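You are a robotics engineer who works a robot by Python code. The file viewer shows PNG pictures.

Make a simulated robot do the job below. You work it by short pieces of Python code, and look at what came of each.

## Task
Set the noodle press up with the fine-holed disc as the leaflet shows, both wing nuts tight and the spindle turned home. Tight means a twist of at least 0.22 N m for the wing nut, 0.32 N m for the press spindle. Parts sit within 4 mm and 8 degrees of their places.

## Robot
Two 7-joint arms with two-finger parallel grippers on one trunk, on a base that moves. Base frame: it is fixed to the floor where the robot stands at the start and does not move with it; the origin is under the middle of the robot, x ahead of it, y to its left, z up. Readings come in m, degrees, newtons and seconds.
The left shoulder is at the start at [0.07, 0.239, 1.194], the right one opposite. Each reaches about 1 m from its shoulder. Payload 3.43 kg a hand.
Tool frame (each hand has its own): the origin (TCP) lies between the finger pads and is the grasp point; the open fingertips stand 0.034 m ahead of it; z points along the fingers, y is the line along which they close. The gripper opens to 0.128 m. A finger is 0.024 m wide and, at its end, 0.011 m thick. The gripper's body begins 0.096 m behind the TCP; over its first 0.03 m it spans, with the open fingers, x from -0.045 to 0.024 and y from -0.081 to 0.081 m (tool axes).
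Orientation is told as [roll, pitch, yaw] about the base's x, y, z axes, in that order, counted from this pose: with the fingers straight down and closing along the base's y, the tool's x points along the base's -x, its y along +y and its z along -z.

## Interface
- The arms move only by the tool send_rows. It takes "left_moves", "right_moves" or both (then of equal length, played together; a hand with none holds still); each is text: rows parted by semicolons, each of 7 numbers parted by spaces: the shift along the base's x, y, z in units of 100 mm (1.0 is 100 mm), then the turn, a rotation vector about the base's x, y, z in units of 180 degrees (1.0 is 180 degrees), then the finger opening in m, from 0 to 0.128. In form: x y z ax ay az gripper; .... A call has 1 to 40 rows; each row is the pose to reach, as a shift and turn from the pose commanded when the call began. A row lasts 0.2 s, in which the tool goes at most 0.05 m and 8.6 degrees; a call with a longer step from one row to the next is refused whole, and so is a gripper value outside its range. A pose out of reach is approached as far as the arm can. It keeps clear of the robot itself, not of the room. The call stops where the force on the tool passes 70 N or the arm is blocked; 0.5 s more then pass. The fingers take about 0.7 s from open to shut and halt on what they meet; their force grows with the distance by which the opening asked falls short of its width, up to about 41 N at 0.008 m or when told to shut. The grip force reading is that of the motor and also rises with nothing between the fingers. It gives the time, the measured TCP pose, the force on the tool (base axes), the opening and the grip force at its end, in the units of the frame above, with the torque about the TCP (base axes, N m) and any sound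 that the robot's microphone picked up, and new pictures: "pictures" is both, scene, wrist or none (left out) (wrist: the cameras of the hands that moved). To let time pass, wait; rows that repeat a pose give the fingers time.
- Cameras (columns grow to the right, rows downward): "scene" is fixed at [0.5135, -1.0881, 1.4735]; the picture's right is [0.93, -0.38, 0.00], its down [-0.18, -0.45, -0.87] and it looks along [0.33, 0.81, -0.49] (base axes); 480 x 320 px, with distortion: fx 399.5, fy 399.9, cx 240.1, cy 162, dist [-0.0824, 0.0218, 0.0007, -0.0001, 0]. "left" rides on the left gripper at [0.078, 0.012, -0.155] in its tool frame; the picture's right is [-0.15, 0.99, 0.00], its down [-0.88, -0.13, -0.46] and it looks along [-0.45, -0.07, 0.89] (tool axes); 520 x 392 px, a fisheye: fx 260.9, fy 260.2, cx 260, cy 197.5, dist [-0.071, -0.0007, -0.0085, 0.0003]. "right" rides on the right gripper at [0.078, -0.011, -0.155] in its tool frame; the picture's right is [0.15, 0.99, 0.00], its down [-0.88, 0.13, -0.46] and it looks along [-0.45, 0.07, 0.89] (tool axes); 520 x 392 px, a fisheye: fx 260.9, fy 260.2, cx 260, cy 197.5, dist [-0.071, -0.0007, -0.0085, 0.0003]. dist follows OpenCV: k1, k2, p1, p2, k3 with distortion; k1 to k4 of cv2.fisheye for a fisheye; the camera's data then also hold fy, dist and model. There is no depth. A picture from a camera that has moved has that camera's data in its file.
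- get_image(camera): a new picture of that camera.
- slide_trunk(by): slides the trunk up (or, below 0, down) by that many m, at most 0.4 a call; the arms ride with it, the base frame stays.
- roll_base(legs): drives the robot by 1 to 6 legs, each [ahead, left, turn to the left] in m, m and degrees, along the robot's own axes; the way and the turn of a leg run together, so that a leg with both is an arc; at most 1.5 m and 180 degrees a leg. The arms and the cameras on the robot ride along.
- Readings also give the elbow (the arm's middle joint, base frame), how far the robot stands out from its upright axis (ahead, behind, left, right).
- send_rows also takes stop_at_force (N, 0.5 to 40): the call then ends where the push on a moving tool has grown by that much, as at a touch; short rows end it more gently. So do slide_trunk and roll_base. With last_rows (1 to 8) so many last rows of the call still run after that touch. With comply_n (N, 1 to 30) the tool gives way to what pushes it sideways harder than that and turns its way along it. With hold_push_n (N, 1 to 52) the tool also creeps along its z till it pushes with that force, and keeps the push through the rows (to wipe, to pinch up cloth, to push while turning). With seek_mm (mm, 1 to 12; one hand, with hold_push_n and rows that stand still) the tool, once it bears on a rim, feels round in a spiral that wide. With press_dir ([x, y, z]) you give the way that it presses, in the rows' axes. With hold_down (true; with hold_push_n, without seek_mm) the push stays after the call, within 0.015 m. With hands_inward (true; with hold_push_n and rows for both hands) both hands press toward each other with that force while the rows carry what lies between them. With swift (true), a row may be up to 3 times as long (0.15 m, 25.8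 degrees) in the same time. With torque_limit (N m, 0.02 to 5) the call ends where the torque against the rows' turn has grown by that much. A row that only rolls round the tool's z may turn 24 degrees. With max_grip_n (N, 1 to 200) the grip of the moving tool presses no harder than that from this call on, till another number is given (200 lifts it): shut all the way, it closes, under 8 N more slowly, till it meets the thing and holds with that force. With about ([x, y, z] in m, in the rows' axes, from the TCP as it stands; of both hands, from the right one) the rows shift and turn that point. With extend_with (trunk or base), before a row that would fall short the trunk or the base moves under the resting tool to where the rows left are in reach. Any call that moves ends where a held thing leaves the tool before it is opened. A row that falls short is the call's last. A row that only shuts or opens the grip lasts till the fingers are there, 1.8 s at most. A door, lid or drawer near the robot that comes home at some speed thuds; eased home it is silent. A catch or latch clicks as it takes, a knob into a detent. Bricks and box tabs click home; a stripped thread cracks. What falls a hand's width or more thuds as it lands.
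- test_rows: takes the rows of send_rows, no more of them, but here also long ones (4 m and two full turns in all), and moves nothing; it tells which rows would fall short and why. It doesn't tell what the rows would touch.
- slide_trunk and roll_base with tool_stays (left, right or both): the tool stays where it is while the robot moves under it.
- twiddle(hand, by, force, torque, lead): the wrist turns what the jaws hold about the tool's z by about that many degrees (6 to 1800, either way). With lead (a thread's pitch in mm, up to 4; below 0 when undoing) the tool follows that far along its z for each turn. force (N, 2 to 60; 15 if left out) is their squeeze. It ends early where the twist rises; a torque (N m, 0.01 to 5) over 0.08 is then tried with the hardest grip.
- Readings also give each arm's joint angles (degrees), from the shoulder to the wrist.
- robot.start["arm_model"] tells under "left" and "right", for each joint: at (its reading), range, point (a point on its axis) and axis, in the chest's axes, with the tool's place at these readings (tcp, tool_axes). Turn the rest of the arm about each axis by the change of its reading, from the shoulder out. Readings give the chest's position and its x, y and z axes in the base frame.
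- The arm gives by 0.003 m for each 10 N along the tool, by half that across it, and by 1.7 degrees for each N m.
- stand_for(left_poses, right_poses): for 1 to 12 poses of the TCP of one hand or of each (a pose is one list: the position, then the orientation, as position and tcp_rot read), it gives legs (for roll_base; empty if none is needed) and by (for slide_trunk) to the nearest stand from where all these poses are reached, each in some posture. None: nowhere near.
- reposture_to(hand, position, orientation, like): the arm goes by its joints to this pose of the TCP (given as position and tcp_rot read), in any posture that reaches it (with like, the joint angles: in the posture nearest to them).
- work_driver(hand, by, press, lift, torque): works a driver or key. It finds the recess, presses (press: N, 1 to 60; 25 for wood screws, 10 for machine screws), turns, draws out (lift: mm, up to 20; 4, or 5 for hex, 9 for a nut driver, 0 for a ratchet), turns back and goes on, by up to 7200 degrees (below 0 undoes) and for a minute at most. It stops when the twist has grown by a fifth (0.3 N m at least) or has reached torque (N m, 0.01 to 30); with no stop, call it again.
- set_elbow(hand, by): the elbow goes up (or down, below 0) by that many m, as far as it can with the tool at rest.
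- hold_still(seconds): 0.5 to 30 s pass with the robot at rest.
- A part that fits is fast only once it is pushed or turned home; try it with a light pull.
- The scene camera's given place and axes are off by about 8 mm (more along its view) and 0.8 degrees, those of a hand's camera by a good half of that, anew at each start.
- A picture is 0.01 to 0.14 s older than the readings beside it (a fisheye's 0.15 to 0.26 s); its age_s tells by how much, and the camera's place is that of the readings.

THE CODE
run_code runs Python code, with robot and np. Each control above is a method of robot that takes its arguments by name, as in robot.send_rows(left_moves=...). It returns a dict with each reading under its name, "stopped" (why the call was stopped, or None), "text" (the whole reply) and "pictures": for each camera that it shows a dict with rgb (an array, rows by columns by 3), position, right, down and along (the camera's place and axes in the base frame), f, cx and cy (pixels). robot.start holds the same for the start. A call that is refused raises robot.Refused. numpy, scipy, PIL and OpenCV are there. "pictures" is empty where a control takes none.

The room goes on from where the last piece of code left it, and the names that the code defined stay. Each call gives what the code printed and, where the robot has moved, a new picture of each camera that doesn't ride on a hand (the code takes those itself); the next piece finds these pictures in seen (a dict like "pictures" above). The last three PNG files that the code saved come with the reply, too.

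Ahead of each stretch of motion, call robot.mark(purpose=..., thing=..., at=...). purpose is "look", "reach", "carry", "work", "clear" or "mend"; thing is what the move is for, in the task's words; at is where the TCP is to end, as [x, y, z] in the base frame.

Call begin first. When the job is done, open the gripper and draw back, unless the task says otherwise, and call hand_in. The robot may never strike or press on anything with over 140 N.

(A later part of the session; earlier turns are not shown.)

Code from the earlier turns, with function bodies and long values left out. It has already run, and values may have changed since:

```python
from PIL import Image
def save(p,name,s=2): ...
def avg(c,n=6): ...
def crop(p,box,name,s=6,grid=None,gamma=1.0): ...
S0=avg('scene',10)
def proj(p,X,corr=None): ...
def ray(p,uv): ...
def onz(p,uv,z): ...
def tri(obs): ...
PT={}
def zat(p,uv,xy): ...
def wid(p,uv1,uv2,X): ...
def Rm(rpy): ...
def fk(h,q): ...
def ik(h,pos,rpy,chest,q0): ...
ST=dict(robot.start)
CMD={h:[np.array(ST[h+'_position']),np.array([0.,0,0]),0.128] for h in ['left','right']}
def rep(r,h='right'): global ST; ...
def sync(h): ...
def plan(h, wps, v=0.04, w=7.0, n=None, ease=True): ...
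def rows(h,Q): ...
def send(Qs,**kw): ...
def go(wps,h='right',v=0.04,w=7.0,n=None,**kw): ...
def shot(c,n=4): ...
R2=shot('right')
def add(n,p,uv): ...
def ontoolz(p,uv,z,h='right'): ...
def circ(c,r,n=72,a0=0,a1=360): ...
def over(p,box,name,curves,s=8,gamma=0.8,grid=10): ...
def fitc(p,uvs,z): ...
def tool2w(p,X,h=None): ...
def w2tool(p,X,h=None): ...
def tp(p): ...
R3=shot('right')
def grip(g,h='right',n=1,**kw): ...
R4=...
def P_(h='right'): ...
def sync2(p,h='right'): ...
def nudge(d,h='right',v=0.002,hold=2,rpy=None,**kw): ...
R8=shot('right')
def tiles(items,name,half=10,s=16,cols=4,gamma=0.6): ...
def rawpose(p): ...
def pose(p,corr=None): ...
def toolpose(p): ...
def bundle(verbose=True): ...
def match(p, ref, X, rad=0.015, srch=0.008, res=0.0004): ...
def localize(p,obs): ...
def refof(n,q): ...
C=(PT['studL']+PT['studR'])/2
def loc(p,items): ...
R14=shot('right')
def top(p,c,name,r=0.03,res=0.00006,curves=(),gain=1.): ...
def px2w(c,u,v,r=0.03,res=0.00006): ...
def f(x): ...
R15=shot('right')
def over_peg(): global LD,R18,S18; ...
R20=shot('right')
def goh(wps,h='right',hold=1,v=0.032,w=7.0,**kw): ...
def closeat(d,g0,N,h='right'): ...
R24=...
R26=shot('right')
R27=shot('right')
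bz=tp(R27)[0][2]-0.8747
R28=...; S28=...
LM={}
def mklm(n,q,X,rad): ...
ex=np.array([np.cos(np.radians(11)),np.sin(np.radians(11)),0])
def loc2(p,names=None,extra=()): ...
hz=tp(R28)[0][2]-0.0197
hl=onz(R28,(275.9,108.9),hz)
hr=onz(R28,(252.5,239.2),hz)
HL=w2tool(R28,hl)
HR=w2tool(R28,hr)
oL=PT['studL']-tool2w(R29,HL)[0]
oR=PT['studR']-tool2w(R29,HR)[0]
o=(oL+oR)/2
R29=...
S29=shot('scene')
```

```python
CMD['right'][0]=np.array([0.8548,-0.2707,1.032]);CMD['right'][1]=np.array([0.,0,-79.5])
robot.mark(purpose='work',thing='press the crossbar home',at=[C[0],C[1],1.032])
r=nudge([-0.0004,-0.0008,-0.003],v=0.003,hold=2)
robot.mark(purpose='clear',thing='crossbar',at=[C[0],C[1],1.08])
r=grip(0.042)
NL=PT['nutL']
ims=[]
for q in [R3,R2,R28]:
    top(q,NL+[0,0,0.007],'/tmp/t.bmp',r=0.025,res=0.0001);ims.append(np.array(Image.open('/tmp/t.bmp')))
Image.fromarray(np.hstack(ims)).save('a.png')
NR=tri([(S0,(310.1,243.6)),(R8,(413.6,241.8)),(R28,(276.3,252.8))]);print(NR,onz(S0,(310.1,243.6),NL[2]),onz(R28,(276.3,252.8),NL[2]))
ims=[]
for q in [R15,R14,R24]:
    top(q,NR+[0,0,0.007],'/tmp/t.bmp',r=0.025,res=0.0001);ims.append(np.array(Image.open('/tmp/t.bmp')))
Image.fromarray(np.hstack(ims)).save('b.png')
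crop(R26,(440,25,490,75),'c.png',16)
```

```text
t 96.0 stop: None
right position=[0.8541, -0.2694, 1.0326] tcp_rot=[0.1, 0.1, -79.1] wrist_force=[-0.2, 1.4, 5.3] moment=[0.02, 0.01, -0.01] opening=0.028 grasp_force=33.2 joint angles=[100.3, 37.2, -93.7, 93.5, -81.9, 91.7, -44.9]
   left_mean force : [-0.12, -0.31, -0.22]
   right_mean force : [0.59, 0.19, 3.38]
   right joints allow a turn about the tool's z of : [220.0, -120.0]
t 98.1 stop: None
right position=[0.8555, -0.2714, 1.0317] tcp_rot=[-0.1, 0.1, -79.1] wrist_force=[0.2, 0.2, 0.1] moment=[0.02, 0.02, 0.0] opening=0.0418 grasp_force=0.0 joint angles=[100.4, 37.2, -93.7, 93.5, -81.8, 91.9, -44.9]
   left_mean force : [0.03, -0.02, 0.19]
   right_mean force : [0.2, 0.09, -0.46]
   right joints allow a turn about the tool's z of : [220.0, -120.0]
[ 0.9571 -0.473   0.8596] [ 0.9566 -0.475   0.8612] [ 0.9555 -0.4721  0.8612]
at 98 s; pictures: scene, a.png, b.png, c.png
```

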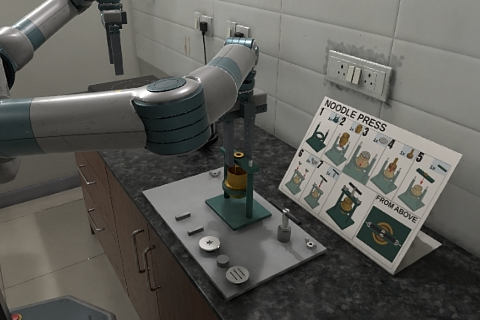

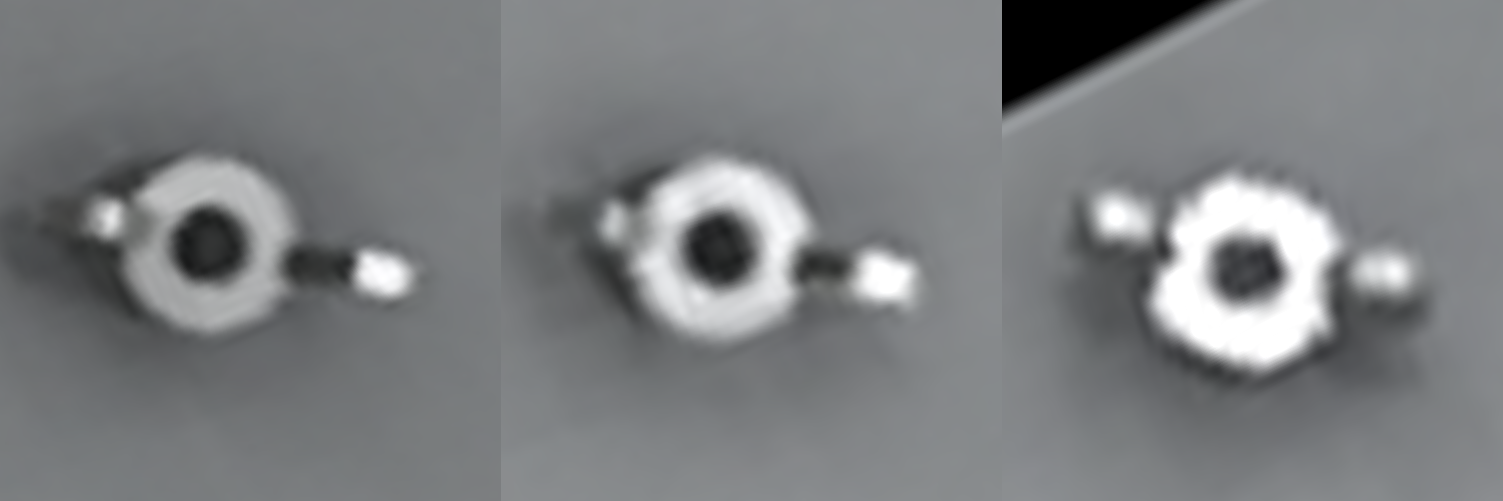

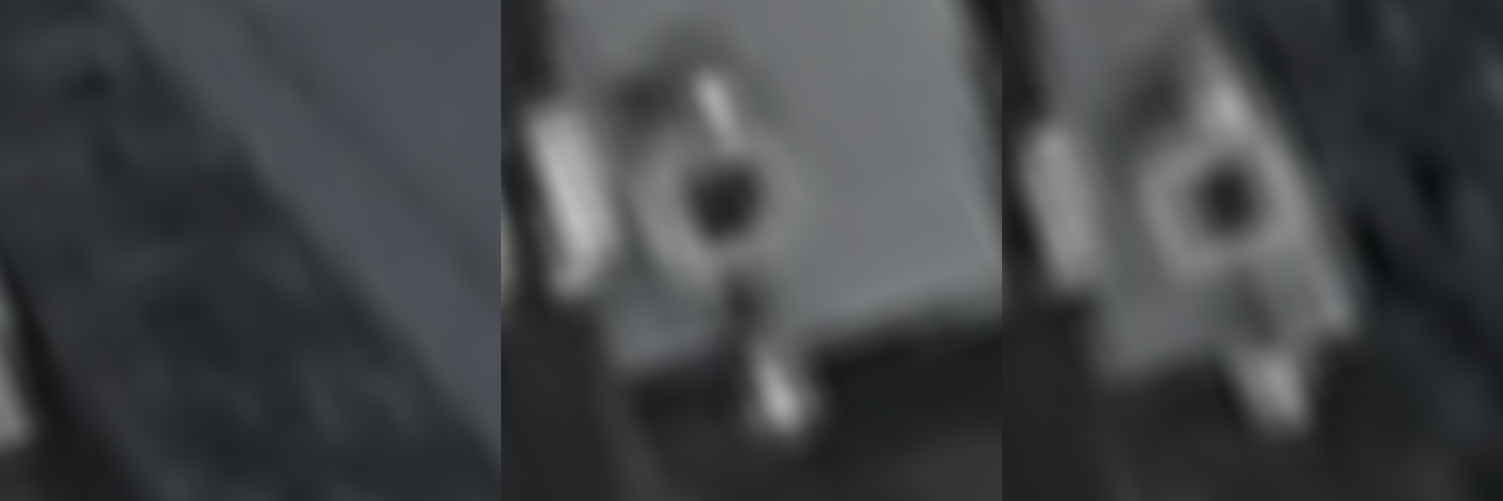

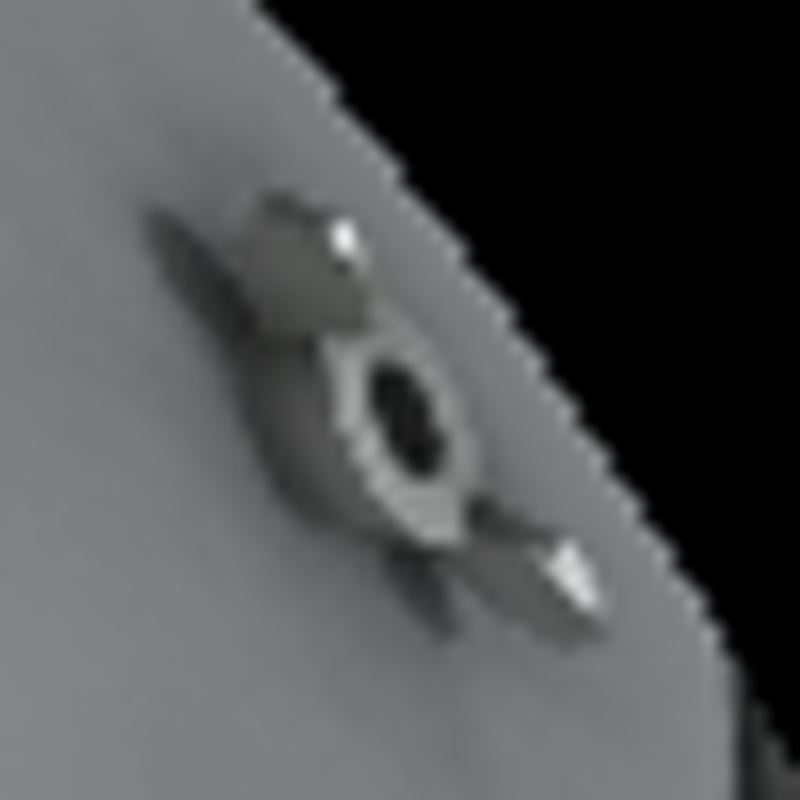

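```python
CMD['right'][0]=np.array([0.8548,-0.271,1.029])
robot.mark(purpose='reach',thing='first wing nut',at=[NL[0],NL[1],0.886])
wp=[([0.8548,-0.271,1.08],None,None),([0.853,-0.20,1.095],[0,0,-52],0.036),([0.855,-0.10,1.04],[0,0,-22],0.034),([NL[0],NL[1],0.97],[0,0,-11.8],None),([NL[0],NL[1],0.902],None,None)]
print(robot.test_rows(right_moves=rows('right',plan('right',wp,0.032)))['text'])
r=goh(wp,w=6.5)
R30=shot('right');loc2(R30,['nutL','pNL','tFL']);print(w2tool(R30,NL))
over(R30,(220,120,310,220),'a.png',[circ(NL,0.009,36)],10);save(R30,'b.png')
```

```text
every row is in reach
t 102.1 stop: None
right position=[0.8546, -0.0824, 0.9025] tcp_rot=[0.1, 0.1, -11.4] wrist_force=[-0.2, 0.1, -0.1] moment=[0.03, 0.02, 0.02] opening=0.0358 grasp_force=0.0 joint angles=[88.0, 16.1, -94.6, 85.2, -91.5, 84.6, -99.5]
   right joints allow a turn about the tool's z of : [270.0, -70.0]
nutL [264.2 171.9] 0.73; pNL [120.1 103.4] 0.93; tFL [324.3 207.4] 0.41; 
e [-1.  -6.7  1.4] [-0.06  0.02 -0.01] res [-0.2 -0.1] (array([ 0.8538, -0.0907,  0.9039]), array([ -0.0382,   0.2549, -11.4055]))
[-0.0003  0.0072  0.0427]
at 102 s; pictures: scene, a.png, b.png
```

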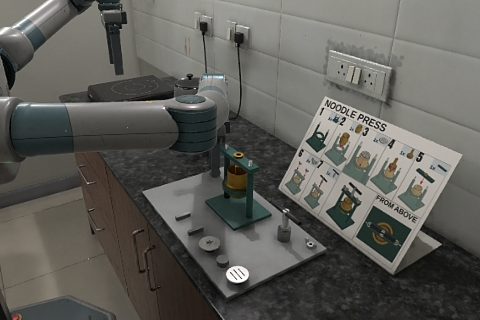

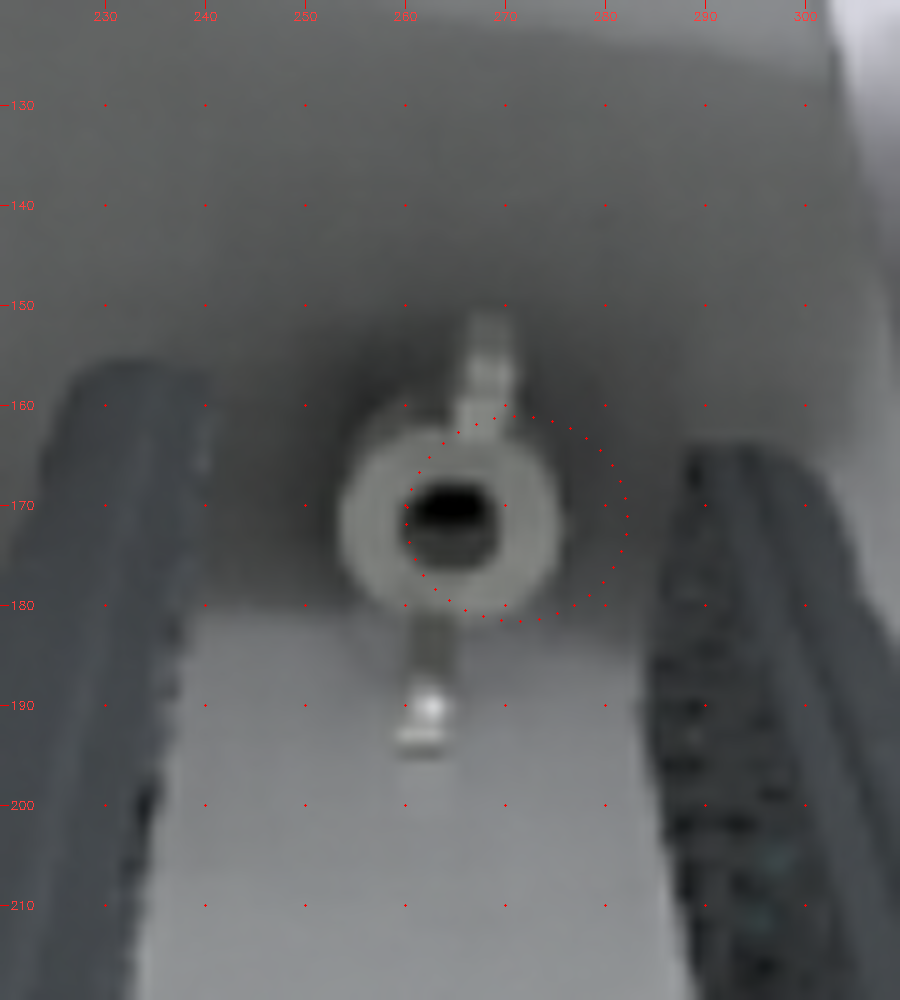

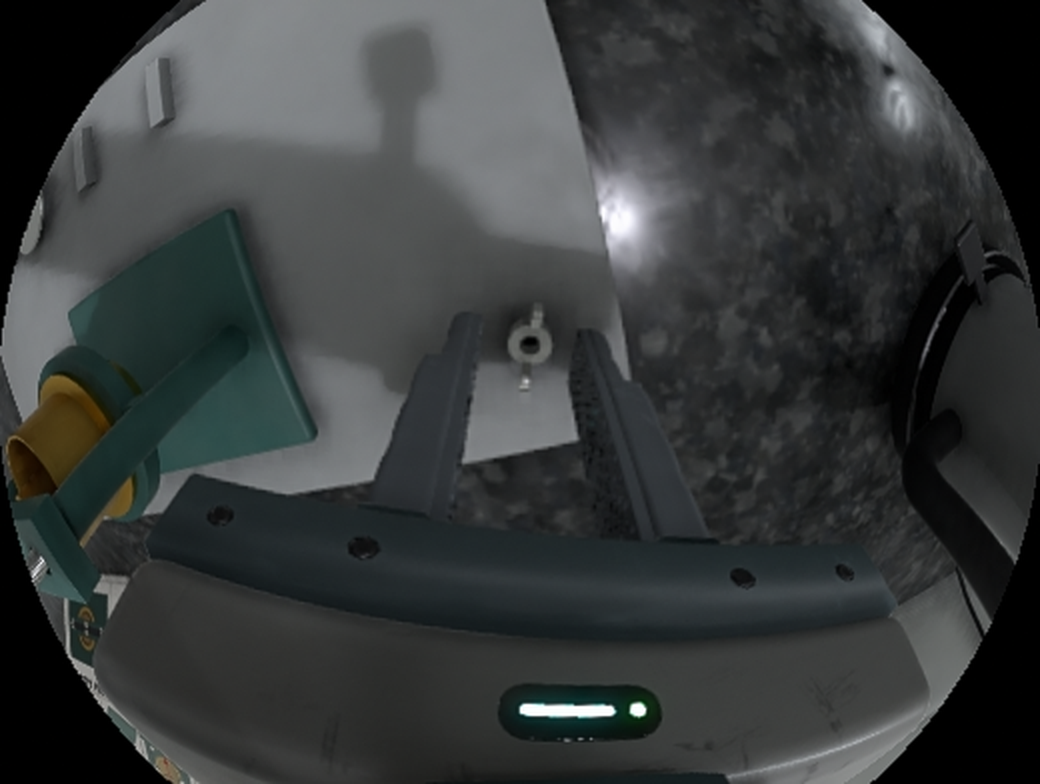

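```python
R30['e']=np.zeros(6);print(tp(R30),proj(R30,PT['trayFL']),proj(R30,PT['plateNL']))
X=onz(R30,(264.5,171.9),NL[2]);print(X,w2tool(R30,X))
d=X-tp(R30)[0];print(d)
zn=(tp(R30)[0][2]+ST['right_position'][2])/2
Q=plan('right',[(P_()+[d[0],d[1],0.886-zn],None,0.028)],v=0.006);r=send({'right':np.vstack([Q,Q[-1]])})
R31=shot('right');print(tp(R31))
over(R31,(220,130,310,220),'a.png',[circ(NL,0.009,36),tool2w(R31,[0,0,0.025])],10)
```

```text
(array([ 0.8549, -0.0838,  0.9026]), array([  0.0272,   0.2477, -11.3907])) [[317.4568 212.7792]] [[112.8123 103.878 ]]
[ 0.856  -0.0822  0.8612] [-0.001   0.0018  0.0414]
[ 0.0012  0.0016 -0.0414]
t 103.5 stop: None
right position=[0.8554, -0.0826, 0.8876] tcp_rot=[0.5, 0.1, -11.4] wrist_force=[-0.5, 1.5, -0.4] moment=[-0.01, -0.02, -0.02] opening=0.0288 grasp_force=0.0 joint angles=[86.7, 15.9, -95.1, 84.6, -92.5, 83.3, -99.8]
   right joints allow a turn about the tool's z of : [270.0, -70.0]
(array([ 0.8566, -0.0836,  0.8872]), array([  0.3591,   0.1573, -11.374 ]))
at 103 s; pictures: scene, a.png
```

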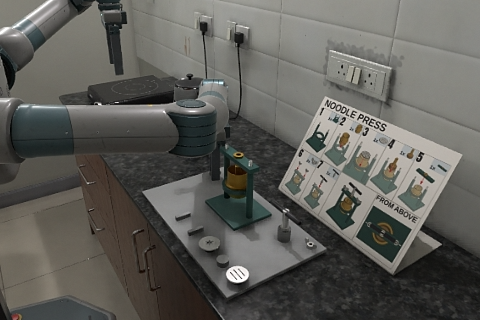

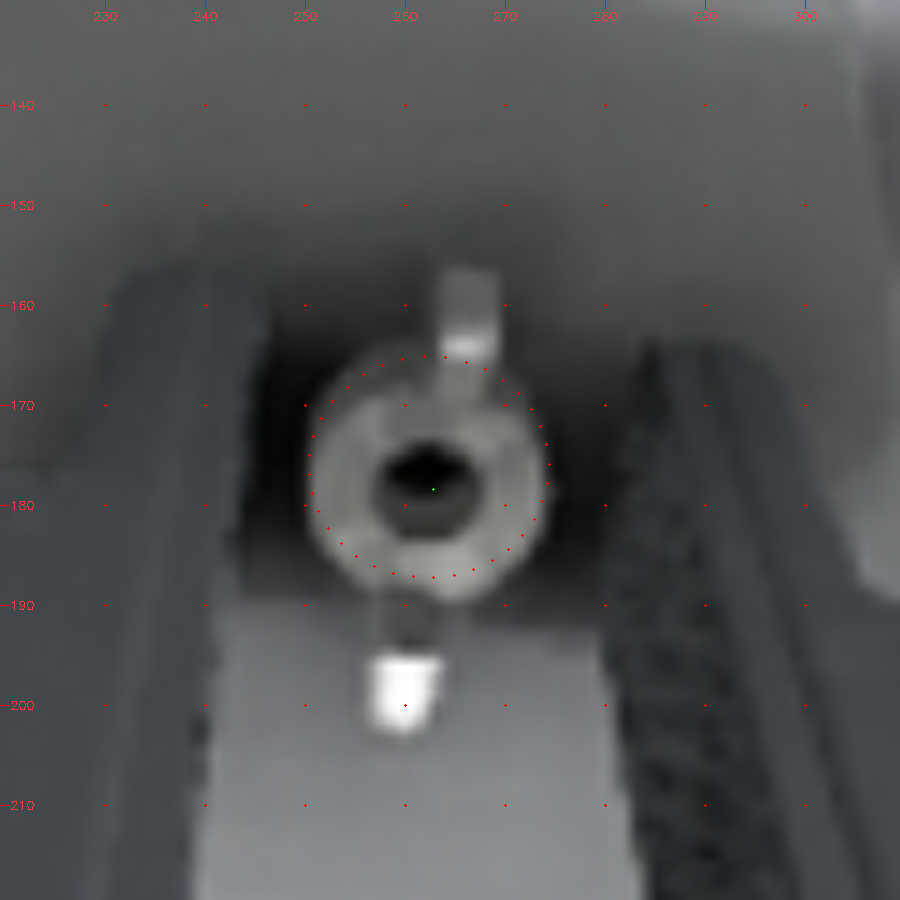

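```python
r=closeat([0.0002,-0.0002,-0.001],0.024,200)
R32=shot('right');print(tp(R32))
SL=PT['studL'];SR=PT['studR']
robot.mark(purpose='carry',thing='first wing nut onto the left stud',at=[SL[0],SL[1],1.062])
if 0.014<ST['right_opening']<0.02:
    r=goh([([0.856,-0.085,0.96],None,None),([0.853,-0.12,1.07],None,None),([0.847,-0.19,1.11],None,None),([SL[0],SL[1],1.105],None,None),([SL[0],SL[1],1.082],None,None)],v=0.03)
    R33=shot('right');S33=shot('scene');print(tp(R33))
    over(R33,(110,120,310,230),'a.png',[circ(SL,0.004,24),circ(SR,0.004,24),tool2w(R33,[0,0,0.025]),circ([C[0],C[1],1.0182],0.006,24)],7)
    over(S33,(200,105,280,195),'b.png',[[SL,SR],tool2w(R33,[[0,0,0.025],[0,0,0.037]])],10);save(R33,'c.png')
```

```text
t 104.3 stop: None
right position=[0.8559, -0.0824, 0.8874] tcp_rot=[0.3, 0.2, -11.4] wrist_force=[-0.8, -0.7, 5.0] moment=[-0.13, -0.01, -0.03] opening=0.0239 grasp_force=0.2 joint angles=[86.7, 15.7, -95.1, 84.3, -92.5, 83.4, -99.9]
   right joints allow a turn about the tool's z of : [270.0, -70.0]
t 104.9 stop: None
right position=[0.8556, -0.0816, 0.8873] tcp_rot=[0.0, 0.2, -11.4] wrist_force=[-0.8, 0.2, 4.8] moment=[-0.05, -0.06, 0.01] opening=0.0164 grasp_force=40.8 joint angles=[86.7, 15.7, -95.1, 84.2, -92.5, 83.4, -99.9]
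   left_mean force : [0.24, -0.04, -0.14]
   right_mean force : [-0.54, -0.08, 4.32]
   right joints allow a turn about the tool's z of : [270.0, -70.0]
(array([ 0.8558, -0.0822,  0.8869]), array([  0.1809,   0.1471, -11.3803]))
t 108.1 stop: None
right position=[0.8425, -0.2194, 1.0796] tcp_rot=[0.1, 0.3, -11.4] wrist_force=[-0.2, 0.7, -0.1] moment=[-0.01, 0.01, 0.02] opening=0.0164 grasp_force=41.3 joint angles=[101.2, 32.1, -87.1, 93.1, -79.9, 98.0, -106.7]
   right joints allow a turn about the tool's z of : [300.0, -60.0]
(array([ 0.8436, -0.2197,  1.0812]), array([  0.1128,   0.2614, -11.4118]))
at 108 s; pictures: scene, a.png, b.png, c.png
```

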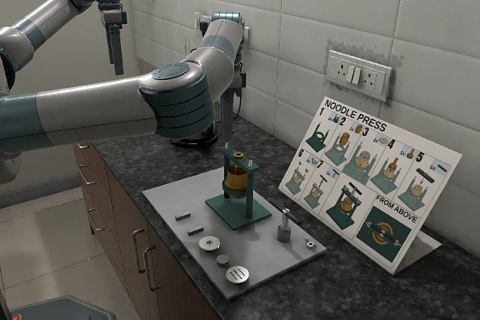

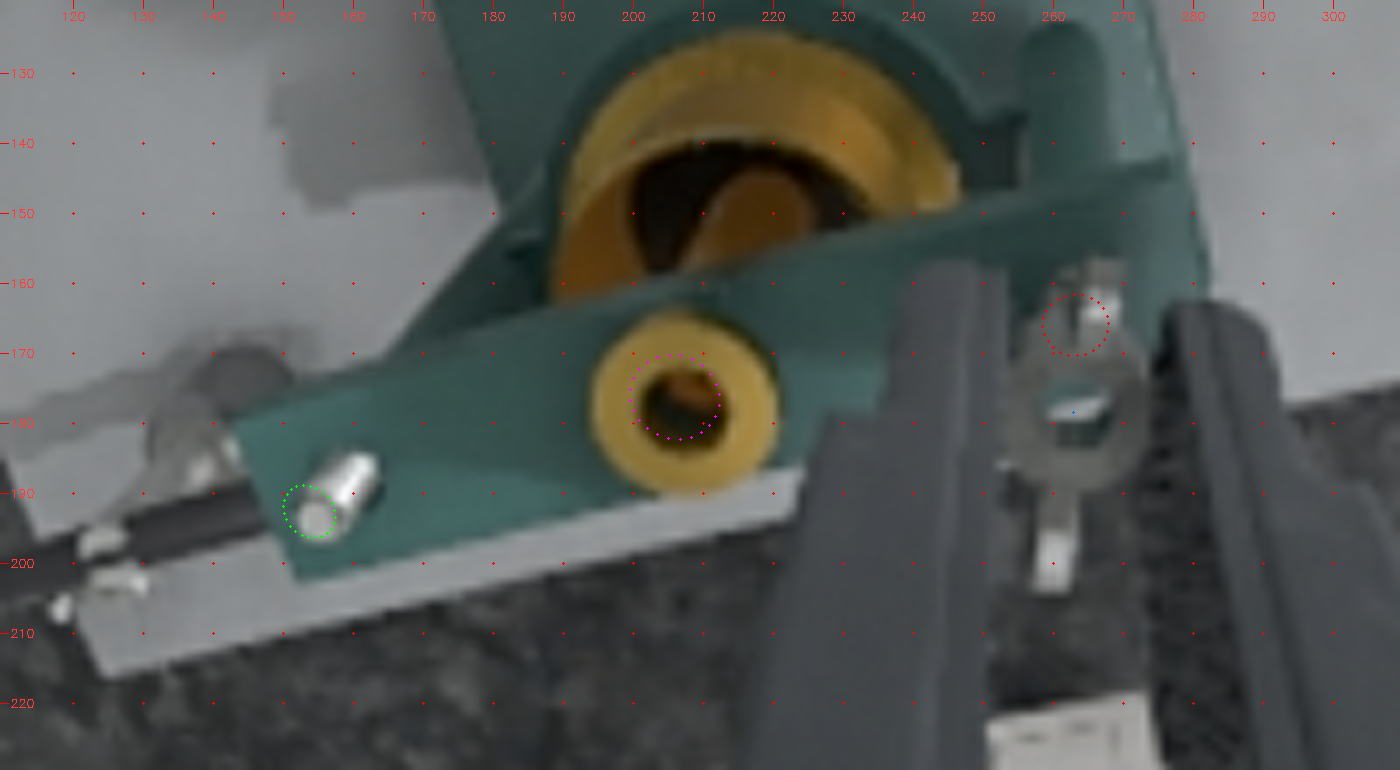

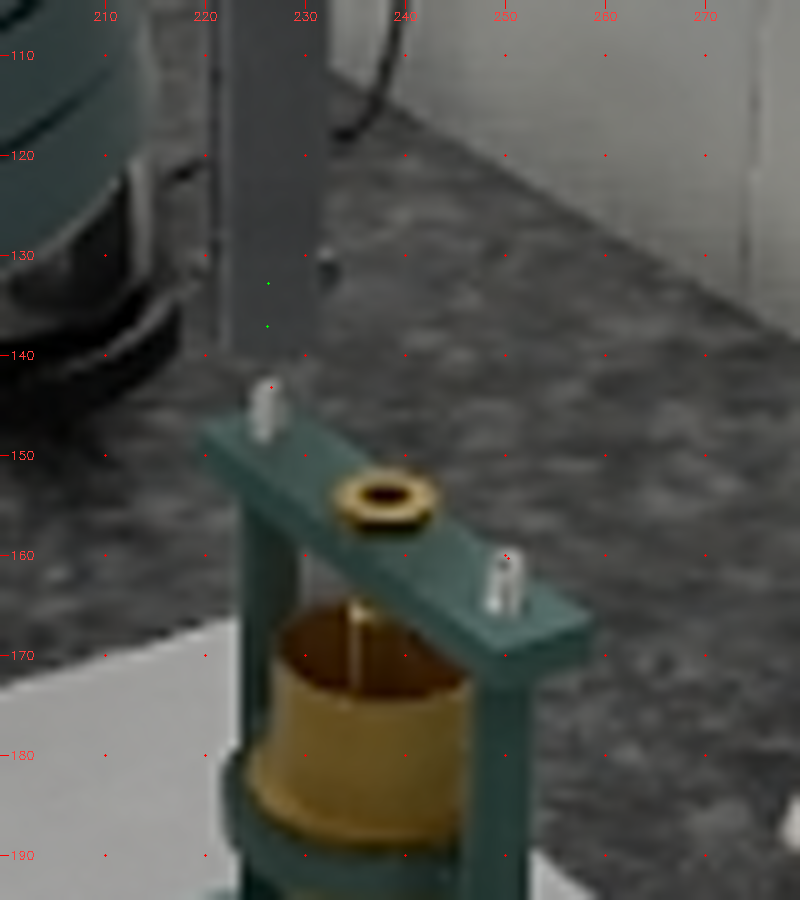

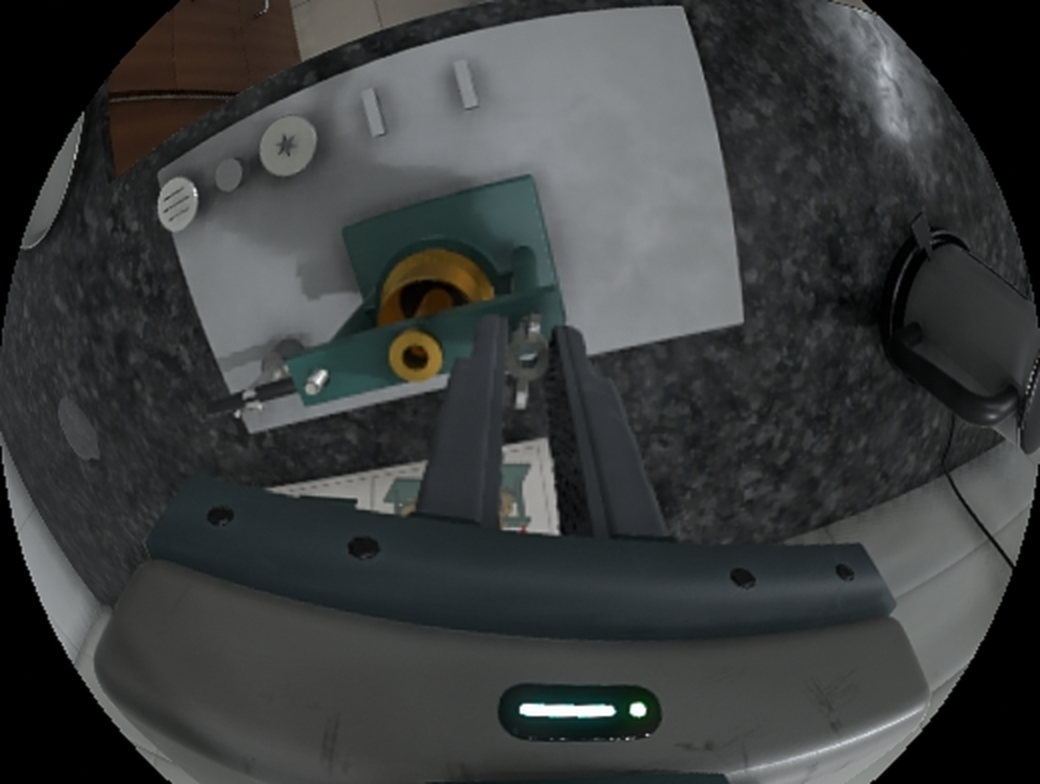

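```python
loc2(R33,['pNL','star','tFL'],extra=[(SR,(154.7,193.6))])
print('bush',onz(R33,(207.3,177.8),1.0182),onz(S33,(238,154),1.0182))
NT=ontoolz(R33,(262.8,178.7),0.0255);print(NT)
off=SL-tool2w(R33,[NT[0],NT[1],0.0345])[0];print(off)
over(R33,(240,145,290,205),'a.png',[circ(SL,0.004,24),circ(SL-[0,0,0.014],0.004,24),circ(tool2w(R33,NT)[0],0.004,24)],16,0.6)
```

```text
pNL [265.6  87.7] 0.98; star [142.9  71.8] 0.91; tFL [371.3 161. ] 0.95; 
e [-1.3 -0.4  0.8] [ 0.07 -0.01 -0.03] res [-0.4 -0.1  0.   0.   0.3  0.1  0.3  0. ] (array([ 0.8423, -0.2199,  1.082 ]), array([  0.1866,   0.2636, -11.4454]))
bush [ 0.8551 -0.2708  1.0182] [ 0.8552 -0.2702  1.0182]
[-0.0005  0.0001  0.0255]
[ 0.0018  0.0009 -0.0212]
at 108 s; pictures: a.png
```

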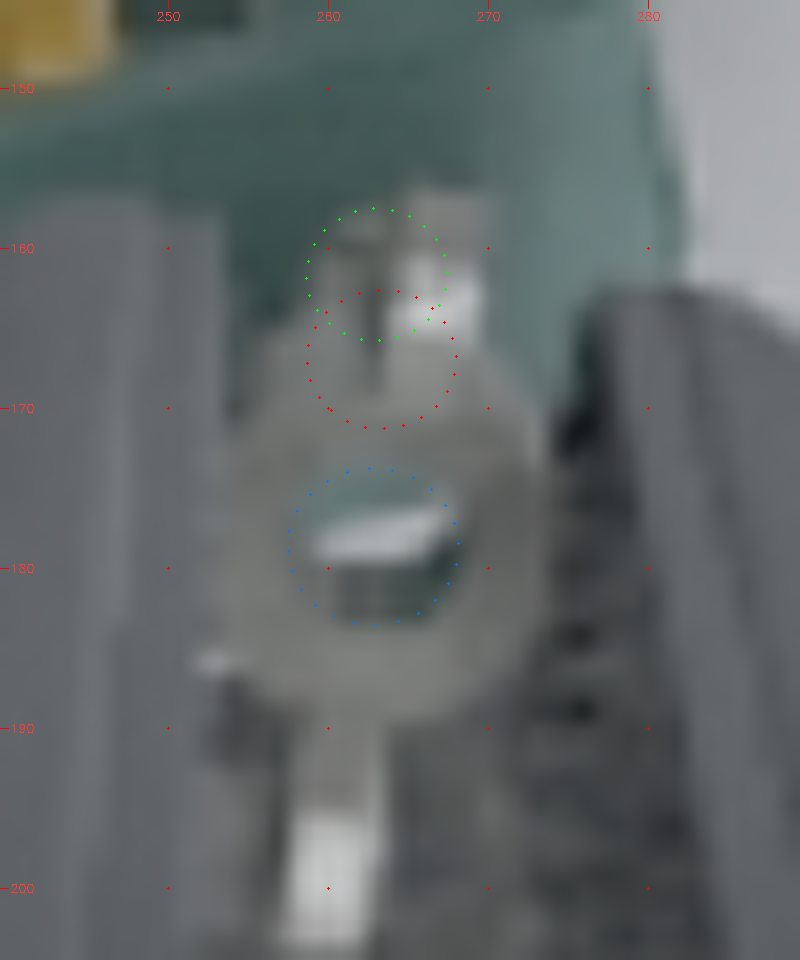

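```python
BU=np.array([0.8551,-0.2707,1.0182])
LM['bush']=(R33,(207.3,177.8),BU,.012);LM['sR']=(R33,(154.7,193.6),SR,.005);mklm('pNL2',R33,PT['plateNL'],.012);mklm('star2',R33,PT['star'],.018);mklm('tFL2',R33,PT['trayFL'],.012)
LN=['bush','sR','pNL2','star2','tFL2']
r=nudge([0.0012,0.0007,-0.0175],v=0.006,hold=1)
R34=shot('right');loc2(R34,LN);NB=[NT[0],NT[1],0.0345];off=SL-tool2w(R34,NB)[0];print(off)
if np.hypot(*off[:2])<0.002:
    p=P_()+[off[0],off[1],0]
    Q=np.array([np.r_[p+[0,0,-z],CMD['right'][1],0] for z in np.arange(0.001,0.016,0.0015)])
    r=send({'right':Q},stop_at_force=4)
    R35=shot('right');loc2(R35,LN);print(SL-tool2w(R35,NB)[0])
    over(R35,(240,145,290,205),'a.png',[circ(SL,0.004,24),circ(SL-[0,0,0.014],0.004,24)],16,0.6)
```

```text
t 109.1 stop: None
right position=[0.8456, -0.2185, 1.0644] tcp_rot=[0.1, 0.3, -11.4] wrist_force=[-0.3, -0.1, -0.2] moment=[0.01, 0.01, -0.01] opening=0.0164 grasp_force=40.4 joint angles=[99.8, 32.0, -87.6, 93.3, -81.1, 96.9, -106.7]
   right joints allow a turn about the tool's z of : [280.0, -60.0]
bush [203.1 183.1] 0.96; sR [147.8 199.6] 0.95; pNL2 [265.3  86.8] 0.99; star2 [138.  71.] 0.97; tFL2 [375.2 163.2] 0.99; 
e [-1.7 -0.6  1.1] [ 0.03  0.01 -0.05] res [ 0.1 -0.  -0.5 -0.   0.1  0.   0.1 -0.   0.1 -0. ] (array([ 0.8442, -0.2193,  1.0656]), array([  0.1832,   0.2242, -11.4606]))
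[-0.0001  0.0002 -0.0048]
t 111.7 stop: stopped in row 10 (right hand): the force on the tool changed by as much as was asked; the commanded pose now lies on the row's line, as far along as the tool got
right position=[0.8442, -0.217, 1.0529] tcp_rot=[0.2, 0.3, -11.4] wrist_force=[-3.3, 1.9, -1.1] moment=[0.02, 0.13, 0.02] opening=0.0164 grasp_force=40.8 joint angles=[99.3, 32.1, -88.8, 93.6, -81.4, 95.5, -106.8]
   right joints allow a turn about the tool's z of : [280.0, -60.0]
   stopped in row 10 (right hand) : the force on the tool changed by as much as was asked; the commanded pose now lies on the row's line, as far along as the tool got
bush [198.9 189.2] 0.96; sR [142.1 206.3] 0.92; pNL2 [264.9  87.6] 0.99; star2 [133.9  71.4] 0.95; tFL2 [377.5 166.2] 1.0; 
e [-1.  -0.6  0.4] [-0.03  0.01 -0.02] res [ 0.4  0.1 -0.6 -0.1 -0.  -0.1  0.1  0.1 -0.1 -0. ] (array([ 0.8442, -0.2185,  1.0534]), array([  0.2554,   0.3646, -11.391 ]))
[-0.     -0.0007  0.0074]
at 112 s; pictures: scene, a.png
```

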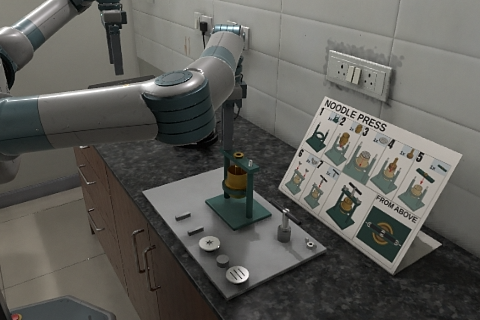

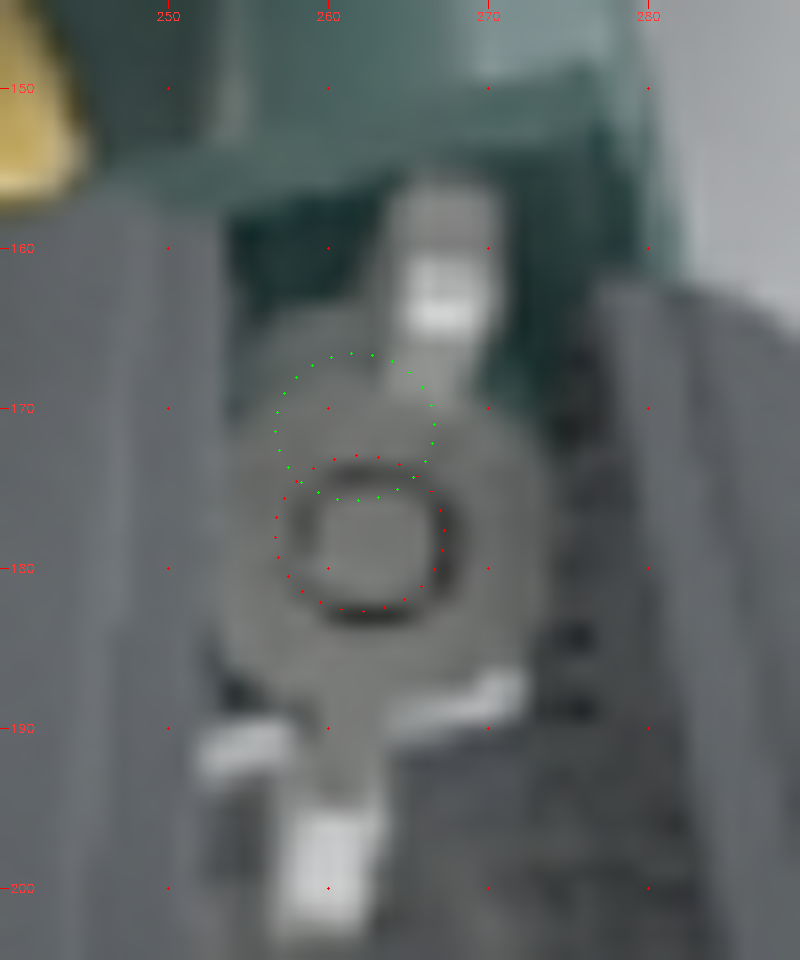

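```python
def turn(deg,step=18,dz=0,dxy=(0,0),g=0.0,pre=0,post=0,h='right',**kw):
    n=int(np.ceil(abs(deg)/step+ (1 if abs(deg)>3*step else 0)));sp=np.ones(n)
    if abs(deg)>3*step: sp[0]=sp[-1]=.5
    u=np.r_[np.zeros(pre),np.cumsum(sp)/sp.sum(),np.ones(post)]
    s='; '.join(f'{dxy[0]*10:.5f} {dxy[1]*10:.5f} {dz*10*k:.5f} 0 0 {-deg*k/180:.5f} {g}' for k in u)
    r=robot.send_rows(**{h+'_moves':s},**kw);rep(r,h);sync(h);CMD[h][2]=g;return r
robot.mark(purpose='work',thing='screw down the first wing nut',at=[SL[0],SL[1],1.048])
r=turn(250,pre=3,post=1,hold_push_n=5,torque_limit=0.15)
R36=shot('right');print(tp(R36));over(R36,(200,120,330,240),'a.png',[circ(SL,0.004,24),circ(BU,0.006,24)],8,0.7)
```

```text
t 116.2 stop: None
right position=[0.8453, -0.2167, 1.0518] tcp_rot=[0.4, -0.3, 98.7] wrist_force=[-2.8, 2.3, 7.0] moment=[0.16, 0.0, 0.03] opening=0.0164 grasp_force=40.6 joint angles=[105.1, 31.6, -98.0, 93.3, -76.8, 89.4, 141.7]
   right joints allow a turn about the tool's z of : [30.0, -310.0]
(array([ 0.8458, -0.2181,  1.0512]), array([ 0.5429, -0.0243, 98.8211]))
at 116 s; pictures: scene, a.png
```

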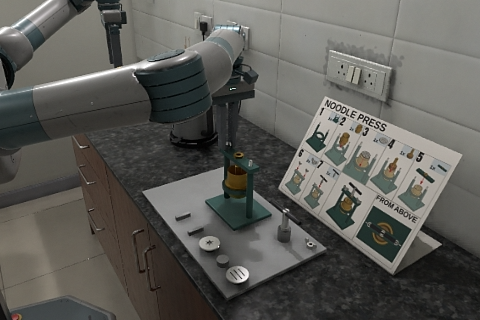

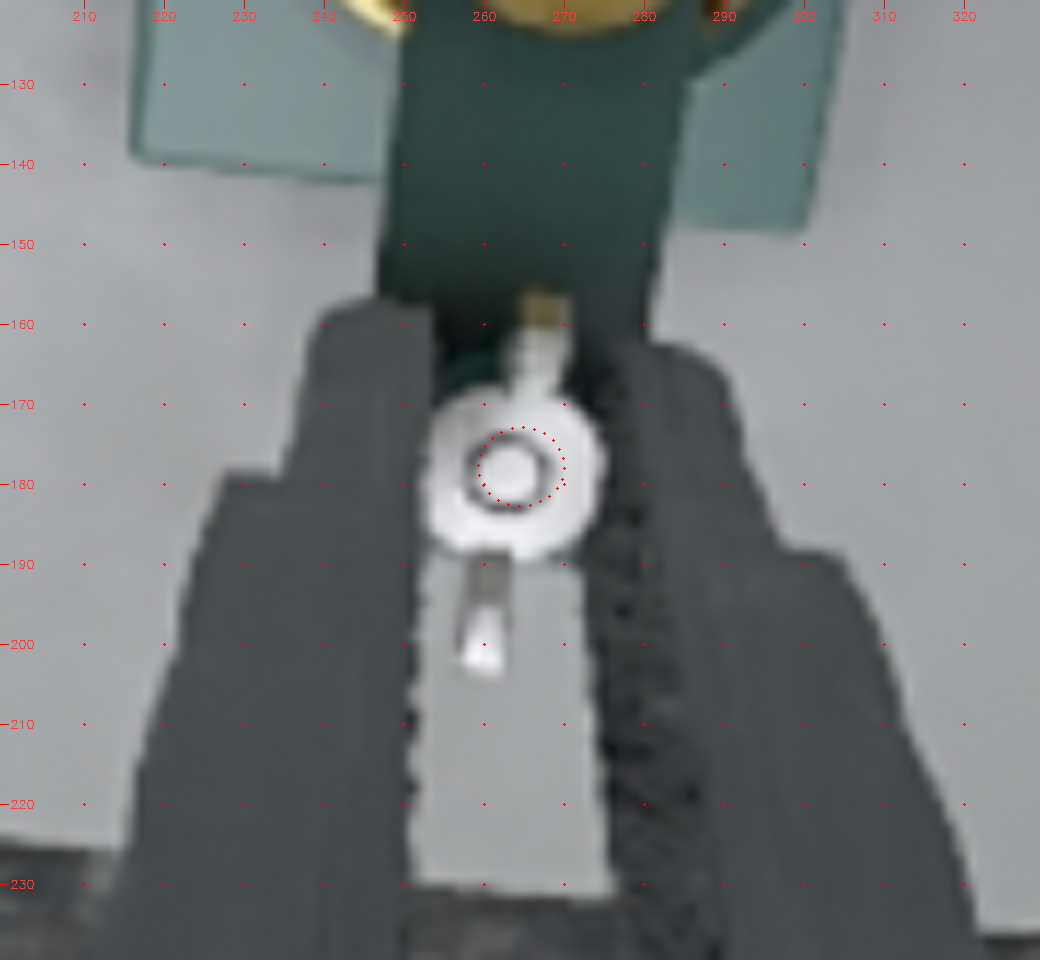

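```python
def back(deg,gopen,dz=0,dxy=(0,0),step=22,h='right',lift=0,gend=None,**kw):
    n=int(np.ceil(deg/step+1));sp=np.ones(n);sp[0]=sp[-1]=.5;u=np.cumsum(sp)/sp.sum()
    R=[f'0 0 0 0 0 0 {gopen}']+[f'{dxy[0]*10:.5f} {dxy[1]*10:.5f} {dz*10*min(1,3*k):.5f} 0 0 {deg*k/180:.5f} {gopen}' for k in u]
    r=robot.send_rows(**{h+'_moves':'; '.join(R)},**kw);rep(r,h);sync(h);CMD[h][2]=gopen;return r
r=back(180,0.046,dz=0.004,dxy=(-0.0005,0.0003))
R37=shot('right');print(tp(R37));over(R37,(200,120,330,240),'a.png',[circ(SL,0.004,24),tool2w(R37,[[0,0,0.027],[0.015,0,0.02],[-0.015,0,0.02]])],8,0.7)
```

```text
t 120.2 stop: None
right position=[0.8453, -0.2183, 1.0547] tcp_rot=[0.3, -0.1, -81.4] wrist_force=[-0.3, 0.4, -0.2] moment=[0.01, 0.0, 0.02] opening=0.0454 grasp_force=0.0 joint angles=[98.6, 32.2, -87.4, 94.3, -82.7, 96.3, -36.2]
   right joints allow a turn about the tool's z of : [210.0, -130.0]
(array([ 0.8445, -0.2204,  1.0545]), array([  0.3649,  -0.2263, -81.3691]))
at 120 s; pictures: scene, a.png
```

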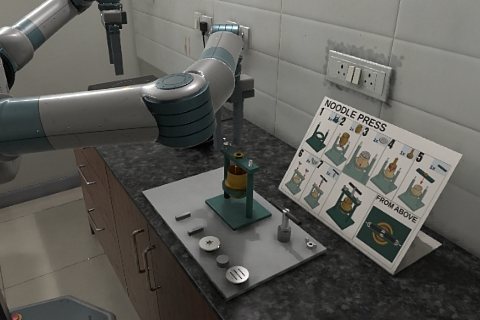

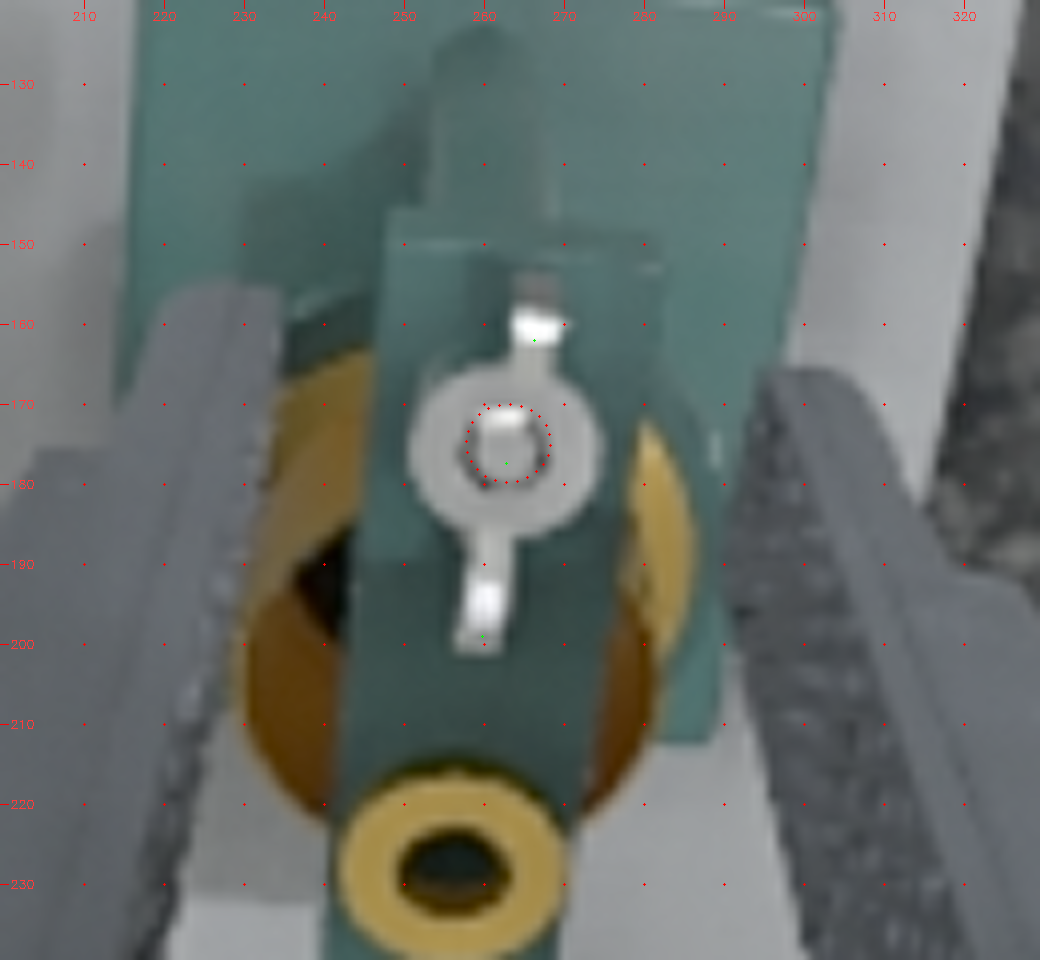

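```python
def shut(dxy=(0,0),dz=0,h='right',**kw):
    r=robot.send_rows(**{h+'_moves':f'{dxy[0]*10:.5f} {dxy[1]*10:.5f} {dz*10:.5f} 0 0 0 0'},**kw);rep(r,h);sync(h);CMD[h][2]=0;return r
r=shut((0,0.0007),-0.0005)
r=turn(180,step=18,dz=-0.0008,torque_limit=0.14)
if not r['stopped']:
    r=back(180,0.046);r=shut()
    r=turn(180,step=18,dz=-0.0008,torque_limit=0.14)
    if not r['stopped']: r=back(180,0.046)
R38=shot('right');S38=shot('scene');print(tp(R38));over(R38,(230,140,300,240),'a.png',[circ(SL,0.004,24)],10,0.8)
over(S38,(210,125,265,180),'b.png',[],16,0.8)
```

```text
t 121.0 stop: None
right position=[0.845, -0.2178, 1.0547] tcp_rot=[0.2, -0.1, -81.3] wrist_force=[-2.9, 0.4, 2.4] moment=[-0.01, -0.01, 0.0] opening=0.0166 grasp_force=40.5 joint angles=[98.6, 32.0, -87.5, 93.9, -82.6, 96.5, -36.4]
   right joints allow a turn about the tool's z of : [210.0, -130.0]
t 123.7 stop: None
right position=[0.8446, -0.2166, 1.0538] tcp_rot=[0.2, -0.2, 99.0] wrist_force=[-2.6, -0.7, 3.7] moment=[0.0, 0.03, 0.03] opening=0.0166 grasp_force=40.1 joint angles=[105.0, 31.7, -97.4, 93.6, -77.2, 89.7, 141.9]
   right joints allow a turn about the tool's z of : [30.0, -310.0]
t 127.2 stop: None
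right position=[0.8461, -0.218, 1.0538] tcp_rot=[0.4, -0.2, -81.4] wrist_force=[0.1, -0.3, -0.3] moment=[-0.02, 0.01, 0.03] opening=0.0454 grasp_force=0.1 joint angles=[98.3, 32.2, -87.3, 94.2, -83.0, 96.4, -36.2]
   right joints allow a turn about the tool's z of : [210.0, -130.0]
t 128.0 stop: None
right position=[0.8442, -0.2186, 1.0521] tcp_rot=[0.2, -0.1, -81.3] wrist_force=[-1.4, 0.0, 0.1] moment=[-0.02, 0.07, 0.0] opening=0.0162 grasp_force=40.5 joint angles=[98.3, 32.1, -87.3, 94.1, -82.9, 96.5, -36.3]
   left_mean force : [-0.18, -0.05, -0.08]
   right_mean force : [-1.73, -0.44, 0.03]
   right joints allow a turn about the tool's z of : [210.0, -130.0]
t 130.9 stop: None
right position=[0.8438, -0.2176, 1.0523] tcp_rot=[0.3, -0.1, 98.6] wrist_force=[-3.4, 0.2, -0.4] moment=[0.06, 0.0, 0.02] opening=0.0162 grasp_force=41.1 joint angles=[104.7, 31.6, -97.3, 93.6, -77.4, 89.7, 142.2]
   right joints allow a turn about the tool's z of : [30.0, -310.0]
t 134.0 stop: None
right position=[0.845, -0.2174, 1.0529] tcp_rot=[0.4, 0.0, -81.5] wrist_force=[-0.8, 0.7, 1.0] moment=[-0.04, 0.0, 0.01] opening=0.0454 grasp_force=0.0 joint angles=[98.0, 32.1, -86.9, 94.3, -83.1, 96.5, -36.0]
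   right joints allow a turn about the tool's z of : [210.0, -130.0]
(array([ 0.8448, -0.2184,  1.0525]), array([  0.3176,  -0.0382, -81.6476]))
at 134 s; pictures: scene, a.png, b.png
```

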